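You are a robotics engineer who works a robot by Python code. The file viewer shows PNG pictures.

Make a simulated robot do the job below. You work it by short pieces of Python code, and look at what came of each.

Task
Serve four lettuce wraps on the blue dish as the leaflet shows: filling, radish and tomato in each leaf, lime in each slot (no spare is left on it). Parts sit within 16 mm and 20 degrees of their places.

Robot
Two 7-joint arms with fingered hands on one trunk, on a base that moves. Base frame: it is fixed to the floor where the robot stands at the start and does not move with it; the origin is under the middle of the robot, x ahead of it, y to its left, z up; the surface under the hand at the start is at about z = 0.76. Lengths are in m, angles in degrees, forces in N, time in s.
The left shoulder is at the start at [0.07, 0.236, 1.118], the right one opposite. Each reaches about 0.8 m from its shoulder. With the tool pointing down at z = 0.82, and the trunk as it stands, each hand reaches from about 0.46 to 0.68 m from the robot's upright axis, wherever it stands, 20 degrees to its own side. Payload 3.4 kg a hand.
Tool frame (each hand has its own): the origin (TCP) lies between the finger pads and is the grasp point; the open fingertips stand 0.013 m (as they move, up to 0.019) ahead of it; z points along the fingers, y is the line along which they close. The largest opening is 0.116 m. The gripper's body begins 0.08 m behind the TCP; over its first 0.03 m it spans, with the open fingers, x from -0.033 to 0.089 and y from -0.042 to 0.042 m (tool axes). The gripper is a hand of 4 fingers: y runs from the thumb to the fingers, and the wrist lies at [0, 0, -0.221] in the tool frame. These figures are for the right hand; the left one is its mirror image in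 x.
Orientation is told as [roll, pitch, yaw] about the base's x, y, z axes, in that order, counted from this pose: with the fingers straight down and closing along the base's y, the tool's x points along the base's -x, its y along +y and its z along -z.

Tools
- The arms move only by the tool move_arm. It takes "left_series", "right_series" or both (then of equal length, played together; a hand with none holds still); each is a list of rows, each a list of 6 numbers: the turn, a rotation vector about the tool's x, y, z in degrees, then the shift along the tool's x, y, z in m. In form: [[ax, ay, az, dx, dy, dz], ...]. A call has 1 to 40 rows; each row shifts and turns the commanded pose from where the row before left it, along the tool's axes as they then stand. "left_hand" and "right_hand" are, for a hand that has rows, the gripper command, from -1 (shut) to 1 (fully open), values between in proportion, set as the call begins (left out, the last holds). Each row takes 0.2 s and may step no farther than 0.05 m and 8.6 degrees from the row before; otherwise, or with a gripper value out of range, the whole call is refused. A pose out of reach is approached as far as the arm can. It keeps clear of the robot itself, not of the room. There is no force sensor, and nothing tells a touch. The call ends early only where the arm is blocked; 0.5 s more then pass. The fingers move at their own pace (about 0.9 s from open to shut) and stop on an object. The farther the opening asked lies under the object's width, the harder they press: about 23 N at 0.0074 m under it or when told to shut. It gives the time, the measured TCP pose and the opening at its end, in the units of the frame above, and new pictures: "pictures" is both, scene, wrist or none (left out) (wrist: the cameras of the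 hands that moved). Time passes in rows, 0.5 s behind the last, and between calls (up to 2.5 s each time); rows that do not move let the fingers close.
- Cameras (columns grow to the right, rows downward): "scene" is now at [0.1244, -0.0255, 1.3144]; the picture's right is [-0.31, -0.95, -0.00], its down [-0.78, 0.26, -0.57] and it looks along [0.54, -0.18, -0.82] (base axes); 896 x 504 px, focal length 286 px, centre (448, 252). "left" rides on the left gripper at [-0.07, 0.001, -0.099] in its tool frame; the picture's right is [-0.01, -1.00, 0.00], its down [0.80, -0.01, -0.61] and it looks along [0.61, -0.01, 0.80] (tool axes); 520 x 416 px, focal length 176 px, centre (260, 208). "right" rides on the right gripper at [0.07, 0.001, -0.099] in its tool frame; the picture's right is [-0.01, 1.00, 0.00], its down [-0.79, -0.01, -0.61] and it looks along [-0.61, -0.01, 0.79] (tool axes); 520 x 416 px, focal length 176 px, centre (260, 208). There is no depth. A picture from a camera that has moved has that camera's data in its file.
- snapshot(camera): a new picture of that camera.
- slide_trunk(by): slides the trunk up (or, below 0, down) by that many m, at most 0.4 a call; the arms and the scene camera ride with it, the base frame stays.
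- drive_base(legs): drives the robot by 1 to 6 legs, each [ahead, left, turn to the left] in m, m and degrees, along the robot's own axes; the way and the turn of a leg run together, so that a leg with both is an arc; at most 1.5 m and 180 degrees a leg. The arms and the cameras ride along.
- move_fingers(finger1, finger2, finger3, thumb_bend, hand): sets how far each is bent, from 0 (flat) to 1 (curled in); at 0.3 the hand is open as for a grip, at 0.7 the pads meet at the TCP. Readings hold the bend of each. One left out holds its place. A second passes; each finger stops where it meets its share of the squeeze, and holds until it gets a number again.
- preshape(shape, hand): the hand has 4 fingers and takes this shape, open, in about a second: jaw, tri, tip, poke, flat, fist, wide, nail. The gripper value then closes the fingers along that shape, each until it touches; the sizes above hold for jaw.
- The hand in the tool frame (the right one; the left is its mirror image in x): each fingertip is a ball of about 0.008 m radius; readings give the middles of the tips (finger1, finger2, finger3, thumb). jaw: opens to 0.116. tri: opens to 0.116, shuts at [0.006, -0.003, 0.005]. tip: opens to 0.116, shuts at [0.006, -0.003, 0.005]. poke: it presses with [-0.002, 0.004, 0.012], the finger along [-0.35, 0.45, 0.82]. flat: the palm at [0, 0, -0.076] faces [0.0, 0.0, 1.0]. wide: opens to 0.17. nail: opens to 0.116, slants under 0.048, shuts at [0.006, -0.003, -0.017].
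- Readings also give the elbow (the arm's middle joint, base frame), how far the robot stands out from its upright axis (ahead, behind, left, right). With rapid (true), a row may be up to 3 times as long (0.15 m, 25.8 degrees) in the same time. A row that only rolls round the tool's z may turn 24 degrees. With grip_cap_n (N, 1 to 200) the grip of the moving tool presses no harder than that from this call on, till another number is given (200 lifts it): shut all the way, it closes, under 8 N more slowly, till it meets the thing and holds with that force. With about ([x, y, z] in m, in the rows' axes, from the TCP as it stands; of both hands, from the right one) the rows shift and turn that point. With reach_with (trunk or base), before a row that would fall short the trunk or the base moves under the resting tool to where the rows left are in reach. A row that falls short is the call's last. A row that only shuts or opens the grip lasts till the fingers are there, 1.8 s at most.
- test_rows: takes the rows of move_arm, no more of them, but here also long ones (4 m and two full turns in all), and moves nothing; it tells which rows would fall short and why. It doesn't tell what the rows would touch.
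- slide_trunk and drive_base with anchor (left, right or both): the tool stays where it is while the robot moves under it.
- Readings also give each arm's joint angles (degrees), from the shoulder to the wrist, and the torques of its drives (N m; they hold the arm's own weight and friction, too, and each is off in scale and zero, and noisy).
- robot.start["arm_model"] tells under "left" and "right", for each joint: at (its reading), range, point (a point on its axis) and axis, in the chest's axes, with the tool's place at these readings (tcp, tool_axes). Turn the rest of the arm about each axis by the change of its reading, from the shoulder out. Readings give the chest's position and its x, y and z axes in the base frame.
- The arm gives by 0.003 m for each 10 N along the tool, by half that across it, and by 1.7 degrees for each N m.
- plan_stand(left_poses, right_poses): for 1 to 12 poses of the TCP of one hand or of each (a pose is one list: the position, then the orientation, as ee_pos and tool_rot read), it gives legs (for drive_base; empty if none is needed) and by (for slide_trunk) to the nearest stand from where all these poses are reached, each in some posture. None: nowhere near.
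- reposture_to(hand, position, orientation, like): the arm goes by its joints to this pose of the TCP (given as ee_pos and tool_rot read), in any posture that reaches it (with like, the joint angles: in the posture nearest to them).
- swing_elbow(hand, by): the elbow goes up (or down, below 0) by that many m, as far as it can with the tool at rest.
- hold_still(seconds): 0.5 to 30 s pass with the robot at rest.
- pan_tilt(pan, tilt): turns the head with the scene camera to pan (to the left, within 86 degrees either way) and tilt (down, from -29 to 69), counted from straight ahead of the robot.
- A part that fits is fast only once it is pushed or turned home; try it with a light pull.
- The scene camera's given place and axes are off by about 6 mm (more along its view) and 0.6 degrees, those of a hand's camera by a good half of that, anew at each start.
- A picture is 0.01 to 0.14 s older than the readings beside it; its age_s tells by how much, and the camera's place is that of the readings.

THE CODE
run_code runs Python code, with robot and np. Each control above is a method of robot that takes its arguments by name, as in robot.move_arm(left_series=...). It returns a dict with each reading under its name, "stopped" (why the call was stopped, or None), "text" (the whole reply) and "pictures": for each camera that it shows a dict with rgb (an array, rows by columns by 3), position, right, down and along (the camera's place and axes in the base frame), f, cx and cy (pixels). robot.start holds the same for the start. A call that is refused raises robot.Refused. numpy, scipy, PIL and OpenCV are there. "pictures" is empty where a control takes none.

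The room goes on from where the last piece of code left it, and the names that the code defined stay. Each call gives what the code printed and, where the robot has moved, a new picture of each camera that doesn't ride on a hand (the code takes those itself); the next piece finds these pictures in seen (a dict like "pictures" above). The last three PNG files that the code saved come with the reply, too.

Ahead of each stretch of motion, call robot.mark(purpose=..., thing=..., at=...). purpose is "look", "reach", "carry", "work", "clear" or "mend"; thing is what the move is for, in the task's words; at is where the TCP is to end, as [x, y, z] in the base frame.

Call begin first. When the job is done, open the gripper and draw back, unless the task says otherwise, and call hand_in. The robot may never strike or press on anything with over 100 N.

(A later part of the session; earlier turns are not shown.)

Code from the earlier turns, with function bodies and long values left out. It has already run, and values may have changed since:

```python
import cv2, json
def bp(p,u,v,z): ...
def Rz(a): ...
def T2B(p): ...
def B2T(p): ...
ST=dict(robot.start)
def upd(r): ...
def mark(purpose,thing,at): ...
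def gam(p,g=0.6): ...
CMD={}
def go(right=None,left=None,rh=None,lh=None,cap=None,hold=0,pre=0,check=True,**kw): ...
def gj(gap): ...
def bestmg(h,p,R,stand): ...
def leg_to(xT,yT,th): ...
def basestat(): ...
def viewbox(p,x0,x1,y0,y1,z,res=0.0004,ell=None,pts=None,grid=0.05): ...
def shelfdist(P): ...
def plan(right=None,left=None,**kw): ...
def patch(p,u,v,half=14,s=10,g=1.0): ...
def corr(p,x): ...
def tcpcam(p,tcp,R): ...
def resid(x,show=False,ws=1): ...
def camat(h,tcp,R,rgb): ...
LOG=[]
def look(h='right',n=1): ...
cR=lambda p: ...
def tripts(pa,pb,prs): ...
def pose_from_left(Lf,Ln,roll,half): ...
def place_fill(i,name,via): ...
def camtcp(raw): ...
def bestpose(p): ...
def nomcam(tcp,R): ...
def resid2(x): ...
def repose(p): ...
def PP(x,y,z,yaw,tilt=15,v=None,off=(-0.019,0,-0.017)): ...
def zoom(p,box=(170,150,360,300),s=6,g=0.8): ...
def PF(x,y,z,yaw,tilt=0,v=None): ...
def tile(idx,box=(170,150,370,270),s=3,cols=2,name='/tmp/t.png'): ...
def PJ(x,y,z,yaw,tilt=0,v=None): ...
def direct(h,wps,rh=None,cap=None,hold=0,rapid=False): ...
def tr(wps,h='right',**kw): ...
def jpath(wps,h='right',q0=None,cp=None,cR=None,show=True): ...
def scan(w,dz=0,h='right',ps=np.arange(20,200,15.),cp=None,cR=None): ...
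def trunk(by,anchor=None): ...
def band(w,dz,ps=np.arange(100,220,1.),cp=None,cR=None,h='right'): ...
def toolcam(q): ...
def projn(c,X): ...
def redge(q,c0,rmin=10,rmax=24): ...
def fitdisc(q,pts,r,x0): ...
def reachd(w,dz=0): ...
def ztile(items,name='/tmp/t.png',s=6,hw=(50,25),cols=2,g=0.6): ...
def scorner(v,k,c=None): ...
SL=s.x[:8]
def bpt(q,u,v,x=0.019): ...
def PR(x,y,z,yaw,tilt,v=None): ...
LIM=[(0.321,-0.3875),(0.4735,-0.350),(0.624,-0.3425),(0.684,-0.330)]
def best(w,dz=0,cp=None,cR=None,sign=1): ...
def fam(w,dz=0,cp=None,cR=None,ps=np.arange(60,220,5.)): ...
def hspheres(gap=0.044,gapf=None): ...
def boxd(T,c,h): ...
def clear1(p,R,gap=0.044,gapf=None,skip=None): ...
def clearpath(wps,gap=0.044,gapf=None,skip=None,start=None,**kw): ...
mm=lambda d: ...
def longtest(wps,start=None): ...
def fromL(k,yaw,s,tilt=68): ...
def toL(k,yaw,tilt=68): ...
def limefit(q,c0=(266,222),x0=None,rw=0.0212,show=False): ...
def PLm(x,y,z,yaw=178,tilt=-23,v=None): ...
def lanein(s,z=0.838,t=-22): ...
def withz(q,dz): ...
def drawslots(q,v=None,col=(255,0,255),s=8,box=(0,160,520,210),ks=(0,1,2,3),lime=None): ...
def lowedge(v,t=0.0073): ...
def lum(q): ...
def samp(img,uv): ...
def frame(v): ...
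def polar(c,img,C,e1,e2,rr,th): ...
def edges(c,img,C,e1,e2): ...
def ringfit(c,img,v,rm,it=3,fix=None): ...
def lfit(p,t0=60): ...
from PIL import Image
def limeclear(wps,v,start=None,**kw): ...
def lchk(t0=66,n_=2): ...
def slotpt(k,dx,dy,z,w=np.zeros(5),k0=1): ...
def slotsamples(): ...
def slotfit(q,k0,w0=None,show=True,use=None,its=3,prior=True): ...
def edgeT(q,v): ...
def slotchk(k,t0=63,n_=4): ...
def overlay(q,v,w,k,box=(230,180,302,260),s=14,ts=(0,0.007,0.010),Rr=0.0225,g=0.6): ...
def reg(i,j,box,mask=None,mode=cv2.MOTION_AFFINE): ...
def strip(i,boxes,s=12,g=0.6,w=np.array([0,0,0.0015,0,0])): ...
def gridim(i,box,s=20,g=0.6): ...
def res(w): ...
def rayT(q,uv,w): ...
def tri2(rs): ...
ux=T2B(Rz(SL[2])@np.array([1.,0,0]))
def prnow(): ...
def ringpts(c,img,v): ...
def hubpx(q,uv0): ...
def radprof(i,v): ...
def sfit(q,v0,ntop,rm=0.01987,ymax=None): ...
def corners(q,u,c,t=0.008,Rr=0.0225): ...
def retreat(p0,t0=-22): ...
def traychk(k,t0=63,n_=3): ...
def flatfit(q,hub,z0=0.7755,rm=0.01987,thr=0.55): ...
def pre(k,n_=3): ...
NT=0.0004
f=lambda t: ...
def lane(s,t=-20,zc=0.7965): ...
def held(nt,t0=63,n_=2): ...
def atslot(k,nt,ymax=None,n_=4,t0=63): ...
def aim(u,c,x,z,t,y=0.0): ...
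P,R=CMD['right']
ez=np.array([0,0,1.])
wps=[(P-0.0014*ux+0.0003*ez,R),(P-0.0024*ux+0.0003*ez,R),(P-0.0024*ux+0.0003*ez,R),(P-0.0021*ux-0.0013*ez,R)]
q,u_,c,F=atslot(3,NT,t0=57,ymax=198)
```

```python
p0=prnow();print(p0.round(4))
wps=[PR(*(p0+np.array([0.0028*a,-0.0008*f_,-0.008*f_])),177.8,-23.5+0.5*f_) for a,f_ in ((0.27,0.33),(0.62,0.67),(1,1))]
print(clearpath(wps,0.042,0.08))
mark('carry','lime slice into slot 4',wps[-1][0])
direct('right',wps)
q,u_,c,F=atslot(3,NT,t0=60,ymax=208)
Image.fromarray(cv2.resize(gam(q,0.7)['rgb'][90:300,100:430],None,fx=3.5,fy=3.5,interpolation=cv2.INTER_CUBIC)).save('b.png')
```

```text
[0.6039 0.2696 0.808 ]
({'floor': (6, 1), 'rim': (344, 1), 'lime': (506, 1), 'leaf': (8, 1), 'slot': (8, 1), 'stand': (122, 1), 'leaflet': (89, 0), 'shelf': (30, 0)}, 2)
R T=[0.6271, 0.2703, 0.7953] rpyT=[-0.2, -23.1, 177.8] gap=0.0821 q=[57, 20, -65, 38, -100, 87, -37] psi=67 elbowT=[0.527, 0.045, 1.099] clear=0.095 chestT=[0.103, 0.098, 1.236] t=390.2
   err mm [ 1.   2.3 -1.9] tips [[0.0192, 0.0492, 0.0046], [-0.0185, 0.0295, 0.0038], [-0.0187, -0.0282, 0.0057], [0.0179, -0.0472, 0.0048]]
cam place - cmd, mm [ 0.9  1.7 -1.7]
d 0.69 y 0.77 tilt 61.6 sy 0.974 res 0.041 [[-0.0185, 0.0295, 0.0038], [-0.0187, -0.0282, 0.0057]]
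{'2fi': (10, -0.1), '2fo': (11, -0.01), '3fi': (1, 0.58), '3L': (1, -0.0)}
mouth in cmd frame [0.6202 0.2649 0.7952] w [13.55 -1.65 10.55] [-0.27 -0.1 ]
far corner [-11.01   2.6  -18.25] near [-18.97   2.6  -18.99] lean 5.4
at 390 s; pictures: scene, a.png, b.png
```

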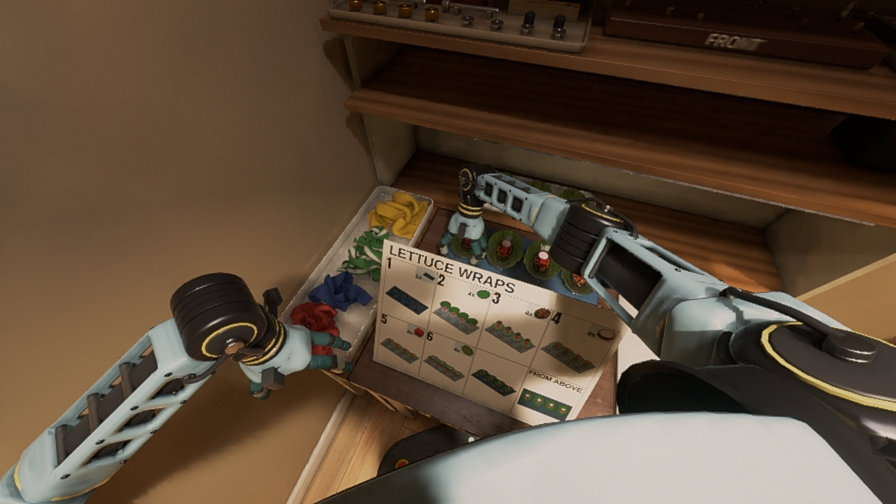

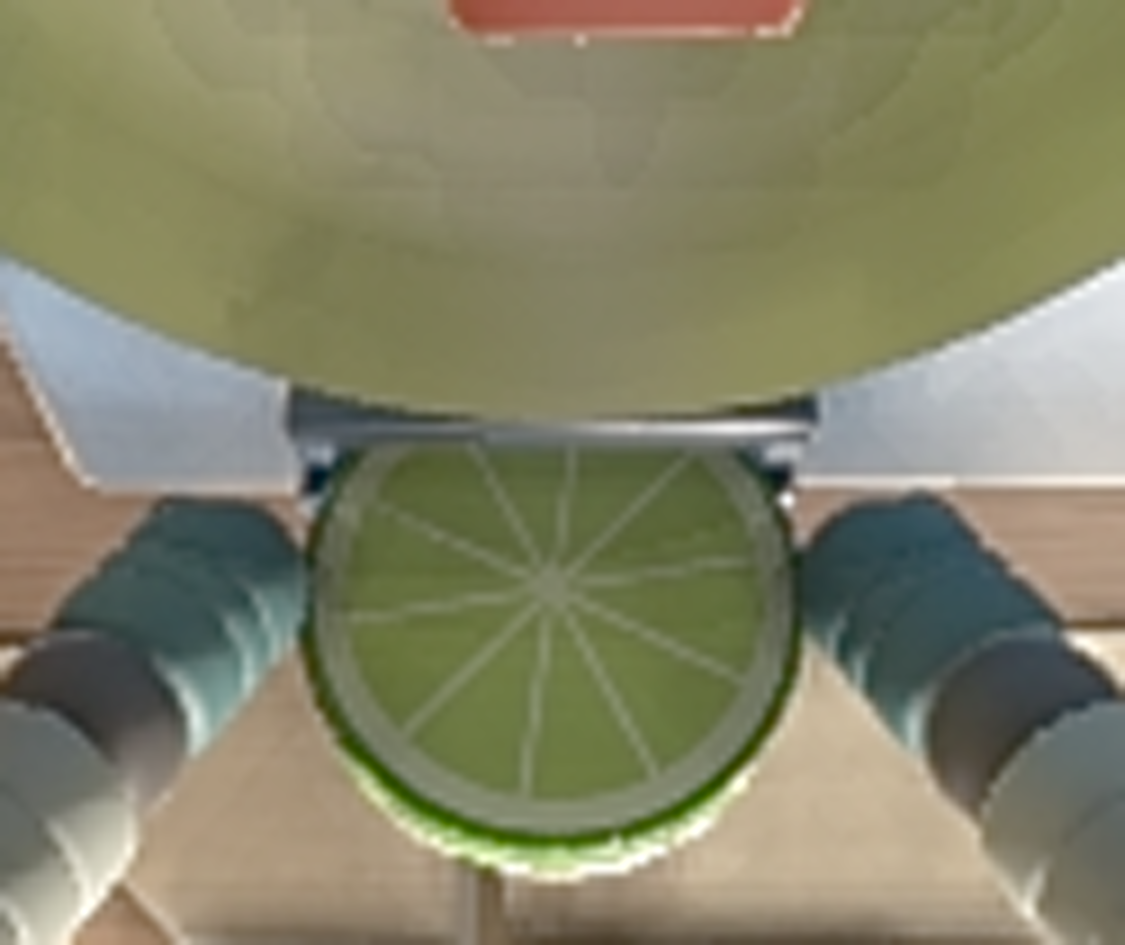

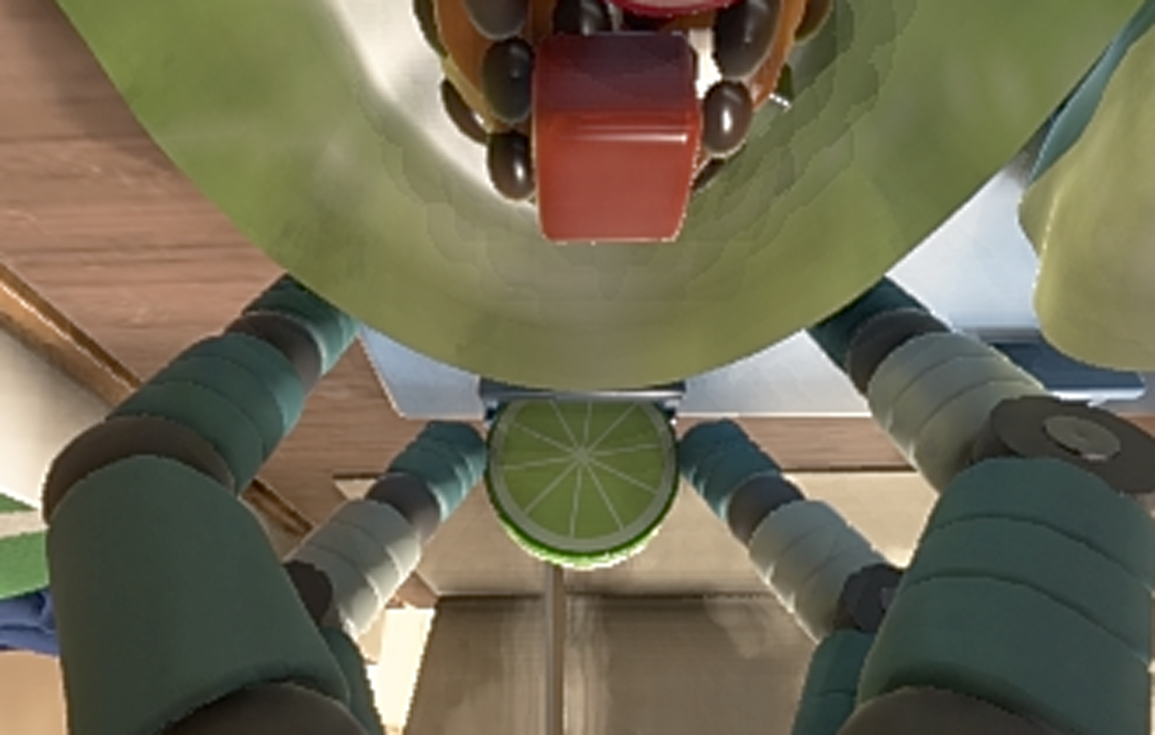

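```python
mark('clear','lime slice in slot 4',CMD['right'][0])
r=upd(robot.move_fingers(finger2=0.528,finger3=0.528,hand='right'))
print(ST['right_bend'],ST['right_fingertips'],ST['time_s'],r['stopped'])
q=look('right',2)
Image.fromarray(cv2.resize(gam(q,0.6)['rgb'][155:260,205:330],None,fx=9,fy=9,interpolation=cv2.INTER_CUBIC)).save('a.png')
STAND=[1,3];ONTRAY=[2,3]
p0=prnow();x,y=LIM[2]
for yaw in (115,118):
    wps=retreat(p0,-23)+[PR(0.585,0.10,0.85,177,-10),PR(0.585,0.0,0.85,176,-8),PR(0.60,-0.09,0.85,168,2)]+toL(2,yaw,63)[1:3]+[PR(x,y,0.787,yaw,63,v=0.025)]
    print(yaw,tr(wps+[PR(x,y,0.775,yaw,63,v=0.012)]))
    print('   ',clearpath(wps+[PR(x,y,0.775,yaw,63,v=0.012)],0.0495,0.08,skip=2))
```

```text
[0.42, 0.52, 0.53, 0.41] [[0.0192, 0.0492, 0.0046], [-0.0188, 0.0333, 0.0056], [-0.0185, -0.0332, 0.0056], [0.0179, -0.0472, 0.0048]] 391.6 None
cam place - cmd, mm [ 1.   1.6 -1.8]
115 24 rows: every row is in reach
    ({'floor': (1, 23), 'rim': (54, 23), 'lime': (0, 23), 'leaf': (12, 0), 'slot': (13, 0), 'stand': (2, 0), 'leaflet': (75, 7), 'shelf': (19, 1)}, 24)
118 24 rows: every row is in reach
    ({'floor': (1, 23), 'rim': (54, 23), 'lime': (1, 23), 'leaf': (12, 0), 'slot': (13, 0), 'stand': (2, 0), 'leaflet': (75, 7), 'shelf': (19, 1)}, 24)
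at 392 s; pictures: scene, a.png
```

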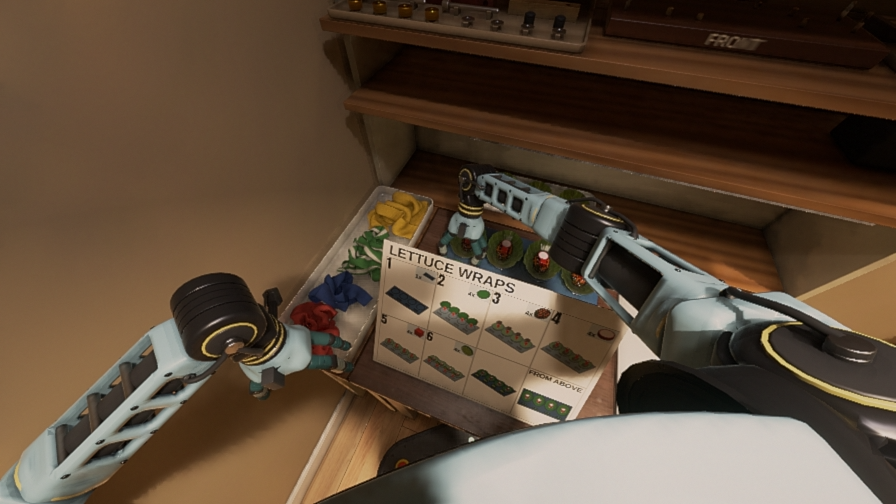

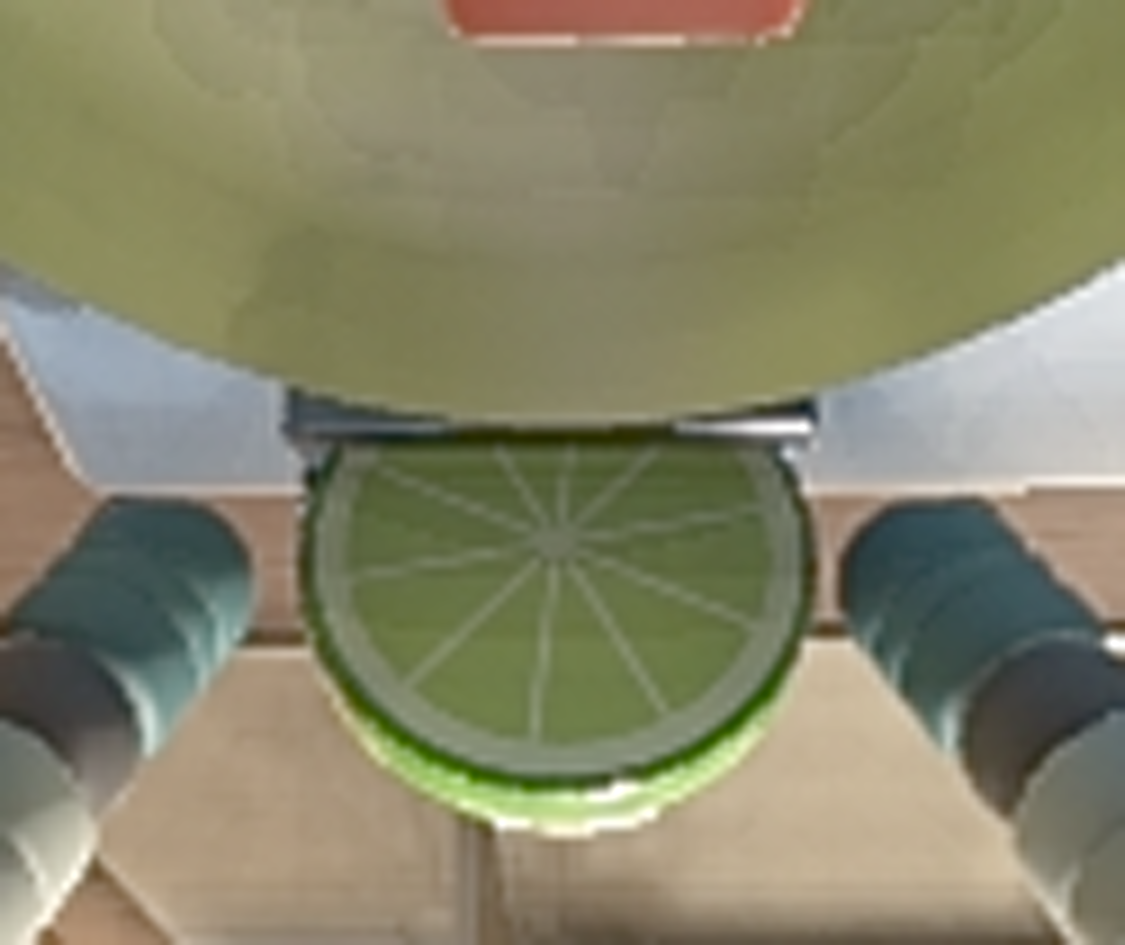

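```python
yaw=118
wr=retreat(p0,-23)
mark('clear','lime slice in slot 4',wr[1][0])
go(right=wr[:2],cap=6)
q=look('right',3)
Image.fromarray(cv2.resize(gam(q,0.7)['rgb'][60:280,100:520],None,fx=3,fy=3,interpolation=cv2.INTER_CUBIC)).save('b.png')
wps=[PR(0.588,0.21,0.848,177,-11),PR(0.585,0.10,0.85,177,-10),PR(0.585,0.0,0.85,176,-8),PR(0.60,-0.09,0.85,168,2)]+toL(2,yaw,63)[1:3]+[PR(x,y,0.787,yaw,63,v=0.025)]
print(clearpath(wps,0.0505,0.08,skip=2))
mark('reach','lime slice',PR(x,y,0.775,yaw,63)[0])
go(right=wps)
def above(k,n_=3):
    q=look('right',n_);a=q['rgb'].astype(np.float32);m=((a[...,1]-a[...,2])>30).astype(np.uint8);m=cv2.morphologyEx(m,cv2.MORPH_CLOSE,np.ones((3,3)))
    Image.fromarray(cv2.resize(gam(q,1.3)['rgb'][130:310,140:400],None,fx=5,fy=5,interpolation=cv2.INTER_CUBIC)).save('a.png');return q
q=above(2)
print([projn(q,T2B([*LIM[k],0.7755]))[0].round(1) for k in (2,3)])
```

```text
R T=[0.6181, 0.267, 0.8379] rpyT=[0.2, -14.0, 177.7] gap=0.0821 q=[56, 32, -66, 67, -105, 87, -19] psi=69 elbowT=[0.539, -0.008, 1.107] clear=0.108 chestT=[0.103, 0.097, 1.236] t=392.9
   err mm [ 1.7  0.9 -0.4]
cam place - cmd, mm [ 1.4  1.  -2.6]
({'floor': (13, 20), 'rim': (62, 20), 'lime': (8, 20), 'leaf': (26, 0), 'slot': (43, 0), 'stand': (19, 1), 'leaflet': (75, 5), 'shelf': (28, 0)}, 21)
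R T=[0.6265, -0.344, 0.8049] rpyT=[0.3, 62.7, 118.0] gap=0.0821 q=[-2, 87, -70, 98, -163, 78, 74] psi=150 elbowT=[0.481, -0.254, 1.196] clear=0.131 chestT=[0.102, 0.096, 1.239] t=398.4
   err mm [ 0.5  2.2 -1.3]
cam place - cmd, mm [ 1.1 -0.1 -1.7]
[array([265.1, 226.2]), array([198. , 207.9])]
at 398 s; pictures: scene, b.png, a.png
```

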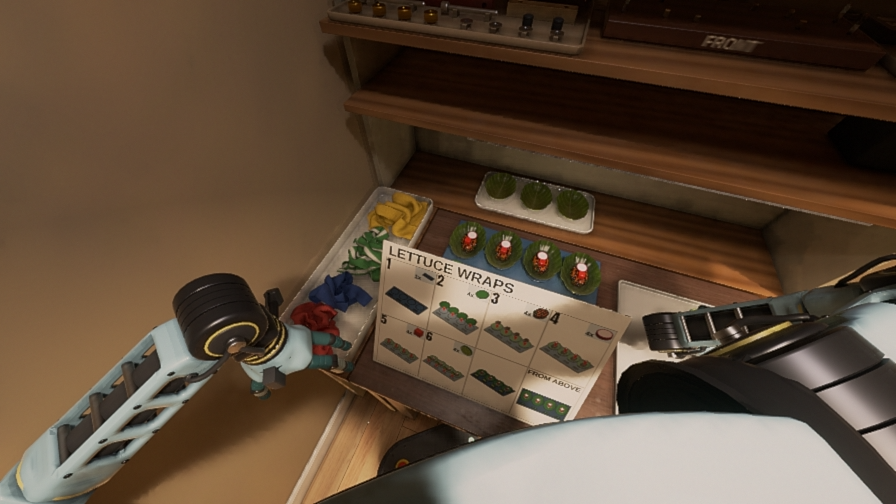

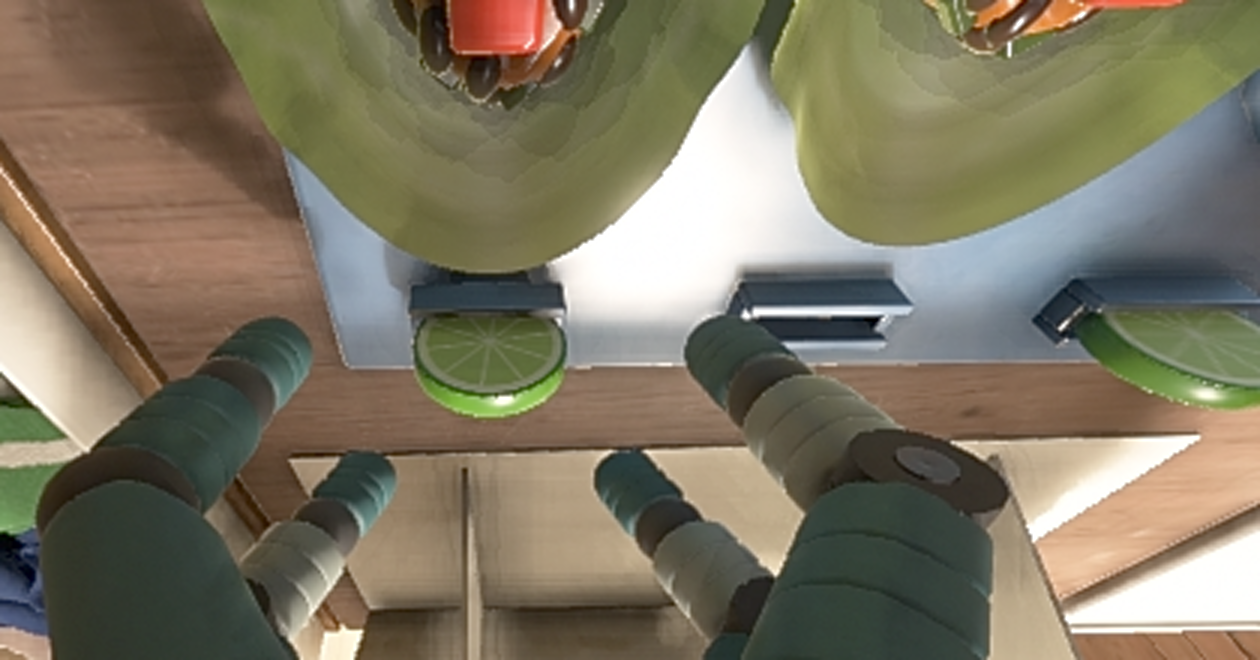

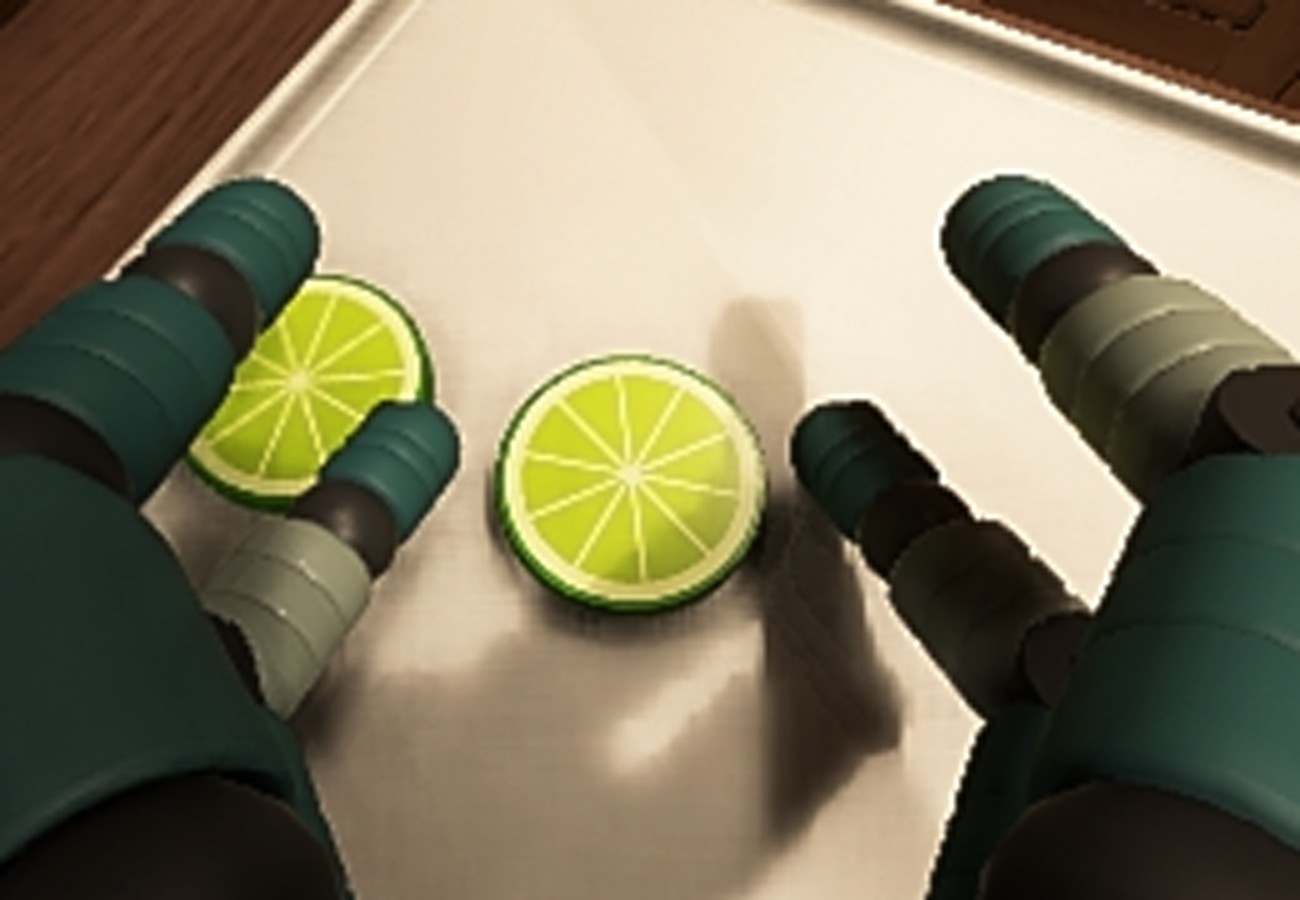

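```python
hb,k=hubpx(q,(266.2,224.8));X3=flatfit(q,hb);print(hb,k,X3.round(4))
X4=B2T(bp(q,140+299/5,130+381/5,X3[2]));print(X4.round(4),np.linalg.norm(X4-X3))
for yaw in (118,120,122):
    for sh in (0,0.001,0.0015):
        ey=np.array([-np.sin(np.radians(yaw)),np.cos(np.radians(yaw)),0]);c_=X3+sh*ey
        b=c_-0.0332*ey;print(yaw,sh,'to L4 %.1f  to L3 %.1f'%(1000*(np.linalg.norm((b-X4)[:2])-0.0305),1000*(np.linalg.norm((b-X3)[:2])-0.0305)),tr([PR(*c_[:2],0.7745,yaw,63,v=0.012)]))
print(ST['right_fingertips'])
```

```text
n 65 arc [  0. 356.] r spread 0.10 r0,dx,dy [19.9  -0.03  0.06]
[266.27806603 224.82518944] 5 [ 0.6237 -0.344   0.7756]
[ 0.6835 -0.3321  0.7756] 0.06103625822615914
118 0 to L4 0.3  to L3 2.7 3 rows: every row is in reach
118 0.001 to L4 1.1  to L3 1.7 3 rows: every row is in reach
118 0.0015 to L4 1.5  to L3 1.2 3 rows: every row is in reach
120 0 to L4 1.0  to L3 2.7 3 rows: every row is in reach
120 0.001 to L4 1.7  to L3 1.7 3 rows: every row is in reach
120 0.0015 to L4 2.1  to L3 1.2 3 rows: every row is in reach
122 0 to L4 1.7  to L3 2.7 3 rows: every row is in reach
122 0.001 to L4 2.5  to L3 1.7 3 rows: every row is in reach
122 0.0015 to L4 2.8  to L3 1.2 3 rows: every row is in reach
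[[0.0192, 0.0492, 0.0046], [-0.0193, 0.0342, 0.0054], [-0.0181, -0.034, 0.0051], [0.0179, -0.0472, 0.0048]]
at 398 s; pictures: scene
```

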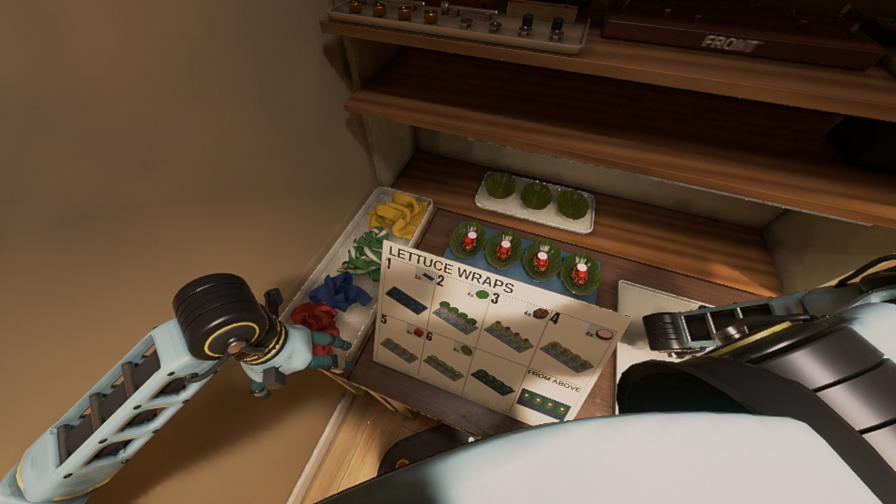

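```python
yaw=121;ey=np.array([-np.sin(np.radians(yaw)),np.cos(np.radians(yaw)),0]);c_=X3+0.0011*ey
wps=[PR(c_[0],c_[1]+0.0004,0.783,120,63),PR(*c_[:2],0.7785,yaw,63),PR(*c_[:2],0.7748,yaw,63)]
mark('reach','lime slice',wps[-1][0])
direct('right',wps,cap=6)
q,nt=pre(2)
```

```text
R T=[0.6254, -0.3475, 0.7937] rpyT=[0.2, 63.1, 121.0] gap=0.0821 q=[54, 84, -132, 96, -164, 76, 80] psi=160 elbowT=[0.494, -0.237, 1.192] clear=0.135 chestT=[0.102, 0.096, 1.238] t=400.1
   err mm [ 0.6  0.6 -0.3] tips [[0.0192, 0.0492, 0.0046], [-0.0193, 0.0342, 0.0054], [-0.0181, -0.034, 0.0051], [0.0179, -0.0472, 0.0048]]
cam place - cmd, mm [ 0.2  1.9 -2.2]
n 69 arc [  0. 356.] r spread 0.09 r0,dx,dy [19.91 -0.07  0.06]
hub [263.84 220.63] 5 top [ 0.6241 -0.3445  0.7748] top - balls: n 0.02 d 0.55 y -1.22
at 400 s; pictures: scene, a.png
```

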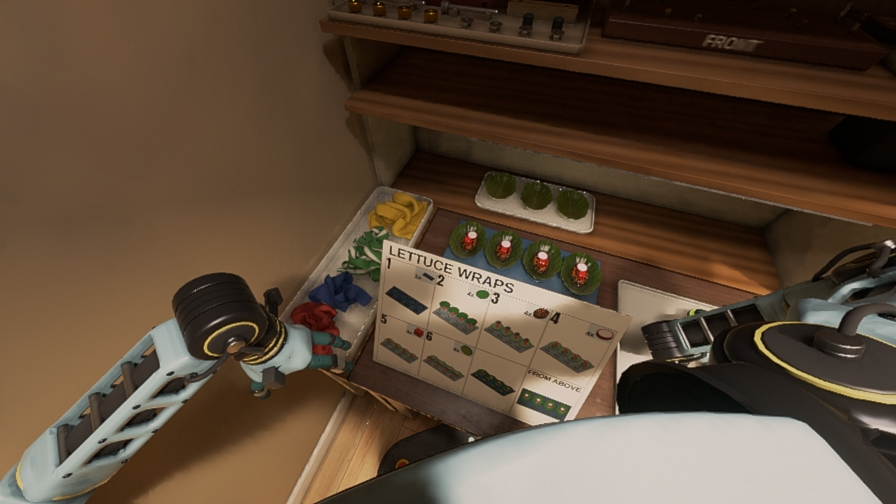

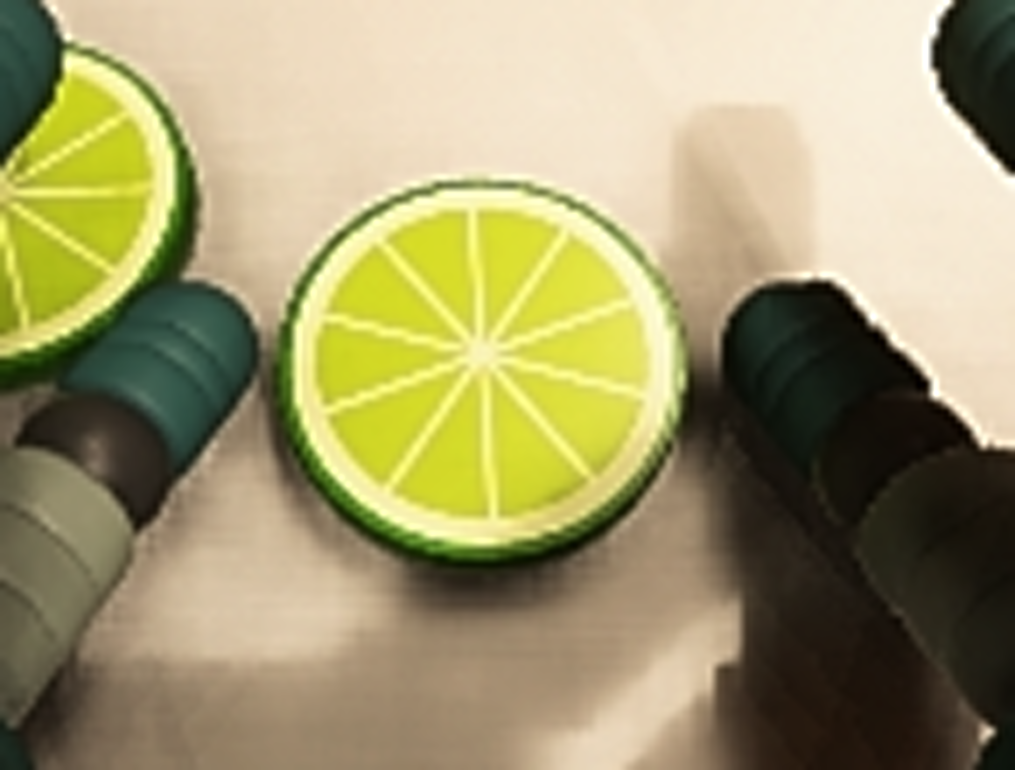

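```python
c2=c_-0.0007*ey
direct('right',[PR(*c2[:2],0.7740,yaw,63)])
q,nt=pre(2);NT=nt
r=upd(robot.move_fingers(finger2=0.60,finger3=0.60,hand='right'))
print(ST['right_bend'],ST['right_fingertips'],ST['time_s'],r['stopped'])
q,u_=held(NT)
```

```text
R T=[0.625, -0.3477, 0.7935] rpyT=[-0.3, 63.2, 120.7] gap=0.0821 q=[53, 84, -132, 96, -164, 76, 81] psi=160 elbowT=[0.494, -0.237, 1.192] clear=0.135 chestT=[0.101, 0.097, 1.236] t=400.6
   err mm [-0.4  0.1  0.3] tips [[0.0192, 0.0492, 0.0046], [-0.0194, 0.0353, 0.0037], [-0.0181, -0.034, 0.0051], [0.0179, -0.0472, 0.0048]]
cam place - cmd, mm [-0.6  0.4 -0.9]
n 67 arc [  0. 356.] r spread 0.09 r0,dx,dy [19.85 -0.05  0.05]
hub [263.37 220.44] 5 top [ 0.625  -0.3439  0.7743] top - balls: n 0.35 d 0.58 y -1.60
[0.42, 0.52, 0.51, 0.41] [[0.0192, 0.0492, 0.0046], [-0.0187, 0.0336, 0.0051], [-0.0192, -0.0345, 0.0057], [0.0179, -0.0472, 0.0048]] 401.5 None
cam place - cmd, mm [-0.9  1.4 -2.3]
d 0.48 y -2.33 tilt 63.6 sy 1.004 res 0.038 [[-0.0187, 0.0336, 0.0051], [-0.0192, -0.0345, 0.0057]]
at 402 s; pictures: scene, a.png
```

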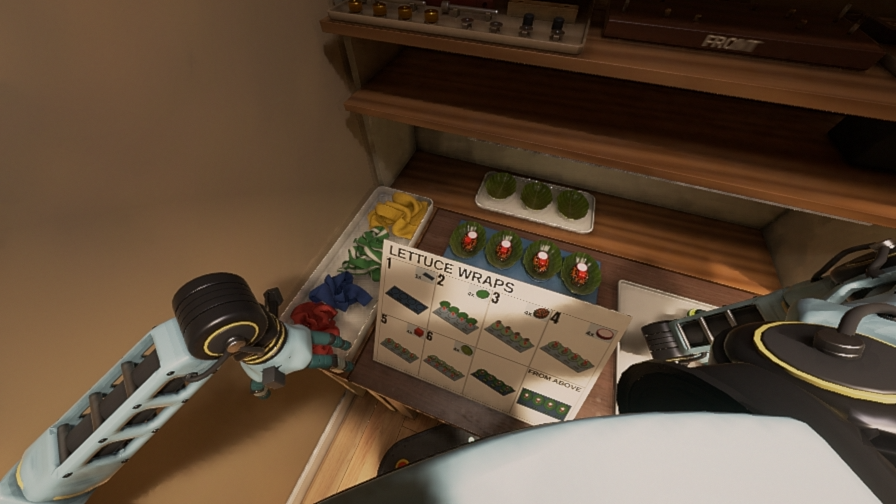

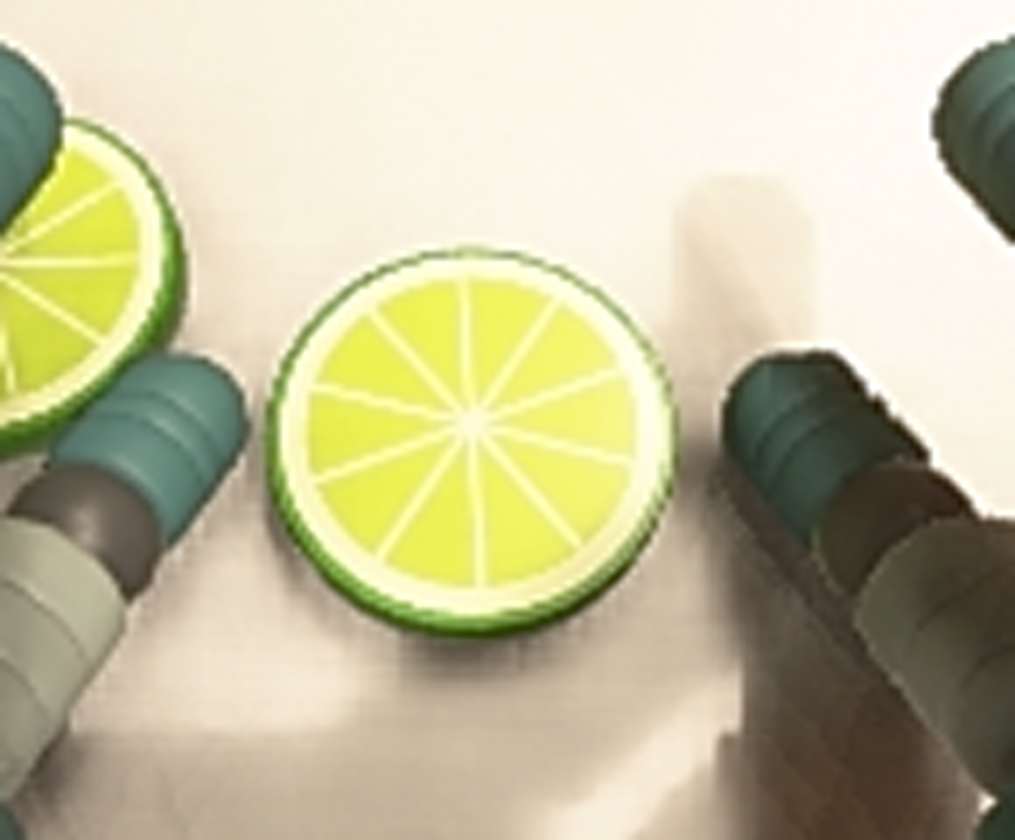

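```python
c2=c_-0.0015*ey
direct('right',[PR(*c2[:2],0.7749,yaw,63)])
print(ST['right_bend'])
q,nt=pre(2)
```

```text
R T=[0.6246, -0.3457, 0.7932] rpyT=[0.3, 63.0, 121.0] gap=0.0821 q=[54, 84, -132, 96, -164, 76, 80] psi=160 elbowT=[0.494, -0.237, 1.192] clear=0.133 chestT=[0.102, 0.096, 1.237] t=402.0
   err mm [-1.6  1.7 -0.9] tips [[0.0192, 0.0492, 0.0046], [-0.0187, 0.0336, 0.0051], [-0.0192, -0.0345, 0.0057], [0.0179, -0.0472, 0.0048]]
[0.42, 0.52, 0.52, 0.41]
cam place - cmd, mm [-0.4  0.2 -1.2]
n 69 arc [  0. 356.] r spread 0.08 r0,dx,dy [19.88 -0.04  0.04]
hub [263.78 220.17] 5 top [ 0.6255 -0.3439  0.7752] top - balls: n 0.33 d 0.81 y -1.28
at 402 s; pictures: scene, a.png
```

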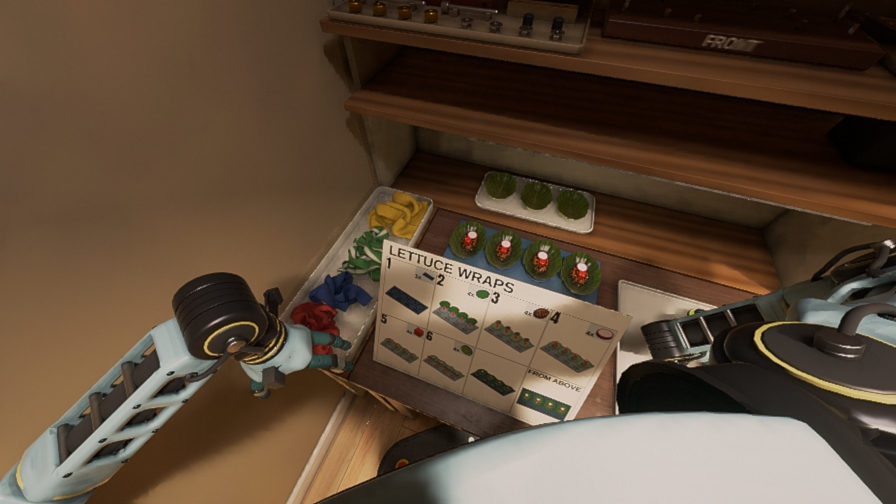

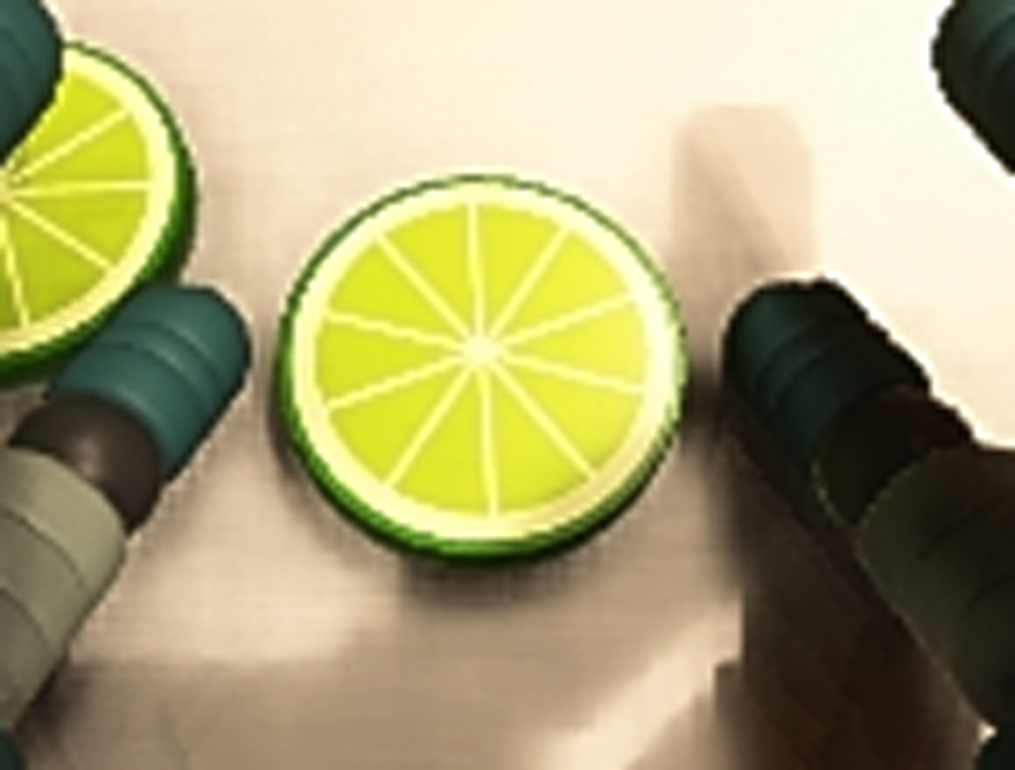

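```python
NT=nt
r=upd(robot.move_fingers(finger2=0.60,finger3=0.60,hand='right'))
print(ST['right_bend'],ST['right_fingertips'],ST['time_s'],r['stopped'])
q,u_=held(NT)
```

```text
[0.42, 0.54, 0.53, 0.41] [[0.0192, 0.0492, 0.0046], [-0.0196, 0.0315, 0.0056], [-0.0189, -0.0322, 0.0054], [0.0179, -0.0472, 0.0048]] 402.8 None
cam place - cmd, mm [ 1.1  1.1 -1.1]
d 1.01 y -0.05 tilt 63.4 sy 1.004 res 0.048 [[-0.0196, 0.0315, 0.0056], [-0.0189, -0.0322, 0.0054]]
at 403 s; pictures: scene, a.png
```

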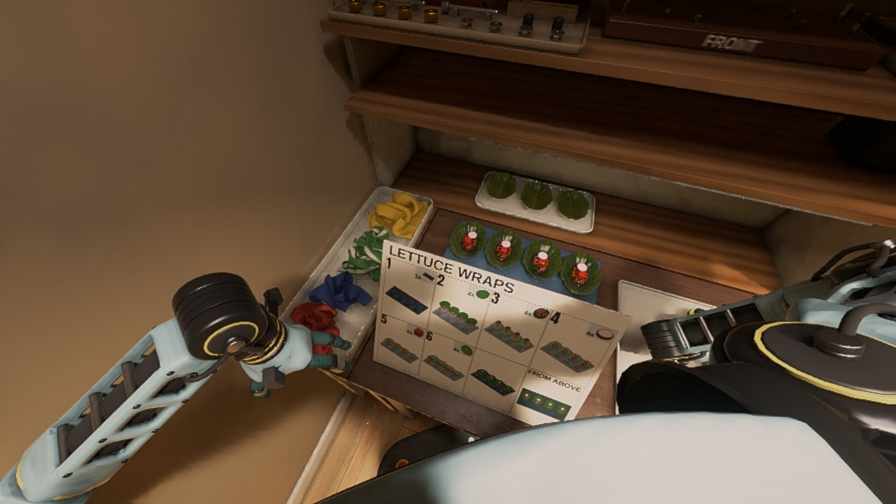

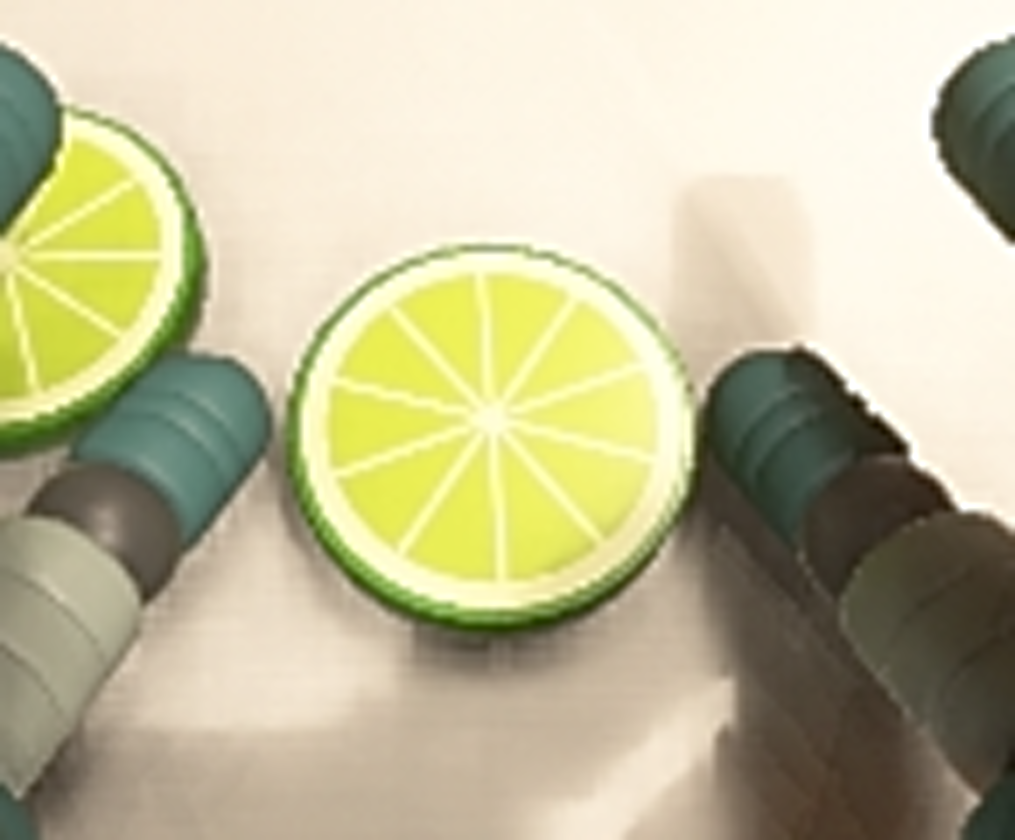

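```python
direct('right',[PR(*(c_-0.001*ey)[:2],0.7755,yaw,63)])
print(ST['right_bend'])
q,nt=pre(2);NT=nt
r=upd(robot.move_fingers(finger2=0.60,finger3=0.60,hand='right'))
print(ST['right_bend'],ST['right_fingertips'],ST['time_s'],r['stopped'])
q,u_=held(NT)
```

```text
R T=[0.6247, -0.3457, 0.793] rpyT=[0.2, 62.8, 121.1] gap=0.0821 q=[54, 84, -132, 96, -164, 76, 80] psi=159 elbowT=[0.491, -0.239, 1.193] clear=0.134 chestT=[0.102, 0.096, 1.237] t=403.6
   err mm [-1.   1.9 -1.7] tips [[0.0192, 0.0492, 0.0046], [-0.0196, 0.0315, 0.0056], [-0.019, -0.0329, 0.0058], [0.0179, -0.0472, 0.0048]]
[0.42, 0.53, 0.53, 0.41]
cam place - cmd, mm [-0.8  0.2 -2.9]
n 68 arc [  0. 356.] r spread 0.08 r0,dx,dy [19.88 -0.03  0.04]
hub [263.67 220.17] 5 top [ 0.6252 -0.3442  0.7755] top - balls: n 0.05 d 0.92 y -1.35
[0.42, 0.56, 0.55, 0.41] [[0.0192, 0.0492, 0.0046], [-0.0194, 0.0291, 0.0047], [-0.0191, -0.03, 0.005], [0.0179, -0.0472, 0.0048]] 404.6 None
cam place - cmd, mm [-0.6  0.1 -2.9]
d 0.47 y -0.65 tilt 63.2 sy 0.990 res 0.056 [[-0.0194, 0.0291, 0.0047], [-0.0191, -0.03, 0.005]]
at 405 s; pictures: scene, a.png
```

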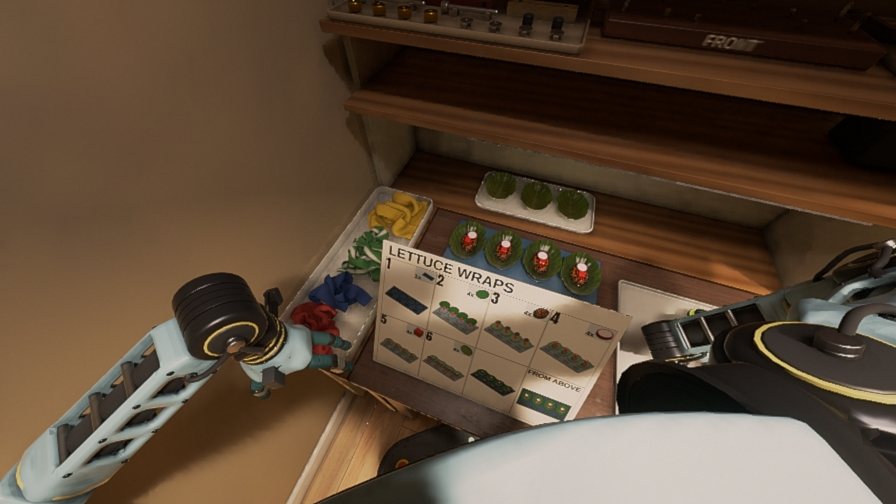

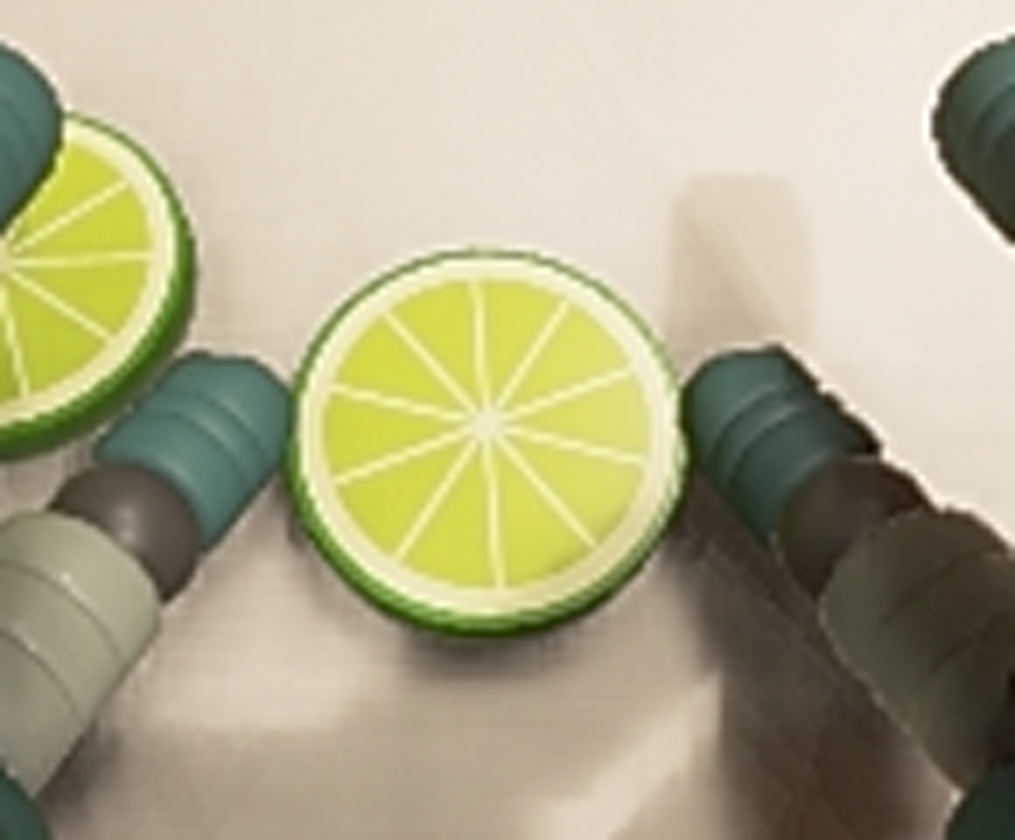

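```python
n,d,e=frame(u_);LOFF=u_[:3]+0.0225*d
ONTRAY=[3]
x,y=c_[:2];f=lambda t:178+(118-178)*t
w1=[PR(x,y,0.797,119,63,v=0.012),PR(x+0.001,y+0.025,0.835,f(0.86),52),PR(0.62,-0.215,0.855,f(0.5),24)]
w3=[PR(0.595,-0.10,0.853,168,0)]+lane(2,-22)[1:]
print(tr(w1+w3));print(clearpath(w1+w3,0.043,0.08));print(limeclear(w1+w3,u_))
mark('carry','lime slice to slot 3',w3[-1][0])
go(right=w1,cap=3)
q,u_=held(NT)
```

```text
22 rows: right hand would fall short: row 14, 15, 16, 17, 18, 19, 20 (row 14: joint 2, 5 at its end (1 is at the shoulder); short by 0.021 m and 2.0 degrees; another posture of the arm reaches the last pose; with reach_with the robot looks for a place from which the rows are in reach)
({'floor': (5, 0), 'rim': (58, 0), 'lime': (6, 0), 'leaf': (15, 21), 'slot': (27, 21), 'stand': (22, 17), 'leaflet': (75, 16), 'shelf': (15, 19)}, 22)
{'slot': (11, 21), 'leaf': (36, 21), 'leaflet': (74, 16), 'zmin': (12, 0), 'stand': (15, 16)}
Traceback (most recent call last):
  File "code213", line 8, in <module>
    go(right=w1,cap=3)
    ~~^^^^^^^^^^^^^^^^
  File "code19", line 17, in go
    if 'every row is in reach' not in t: raise RuntimeError(t)
                                         ^^^^^^^^^^^^^^^^^^^^^
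RuntimeError: right hand would fall short: row 3 (row 3: joint 3, 5 at its end (1 is at the shoulder); short by 0.009 m and 1.0 degrees; another posture of the arm reaches the last pose; with reach_with the robot looks for a place from which the rows are in reach)
right fingertips at the last pose, as now bent (base frame): [[0.583, -0.351, 0.869], [0.569, -0.313, 0.854], [0.607, -0.267, 0.854], [0.644, -0.275, 0.869]]
at 405 s; pictures: scene
```

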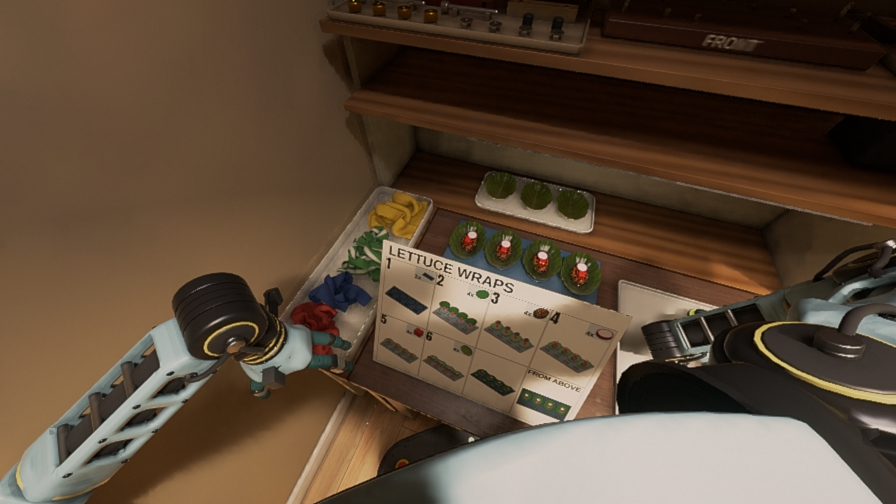

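```python
print(robot.start['arm_model']['right']['range'])
cands={
 'a':[PR(x,y,0.797,118,63,v=0.012),PR(x-0.01,y+0.025,0.835,118,48),PR(0.595,-0.225,0.855,132,20)],
 'b':[PR(x,y,0.797,118,62,v=0.012),PR(x-0.01,y+0.025,0.83,115,45),PR(0.585,-0.225,0.853,125,16)],
 'c':[PR(x,y,0.797,118,62,v=0.012),PR(x-0.005,y+0.02,0.825,120,44),PR(0.60,-0.23,0.85,138,14)],
 'd':[PR(x,y,0.797,117,62,v=0.012),PR(x-0.02,y+0.02,0.83,112,48),PR(0.57,-0.23,0.855,120,20)],
}
for k_,w in cands.items():
    for w3 in ([PR(0.588,-0.10,0.853,163,-1)]+lane(2,-22)[1:],):
        print(k_,'|',tr(w),'|',tr(w+w3))
```

```text
[[-66.0, 170.0], [-23.0, 147.0], [-147.0, 147.0], [2.0, 144.0], [-164.0, 164.0], [-115.0, 115.0], [-172.0, 172.0]]
a | 10 rows: every row is in reach | 22 rows: every row is in reach
b | 10 rows: every row is in reach | 23 rows: every row is in reach
c | 11 rows: every row is in reach | 22 rows: every row is in reach
d | 9 rows: every row is in reach | 23 rows: every row is in reach
at 405 s; pictures: scene
```

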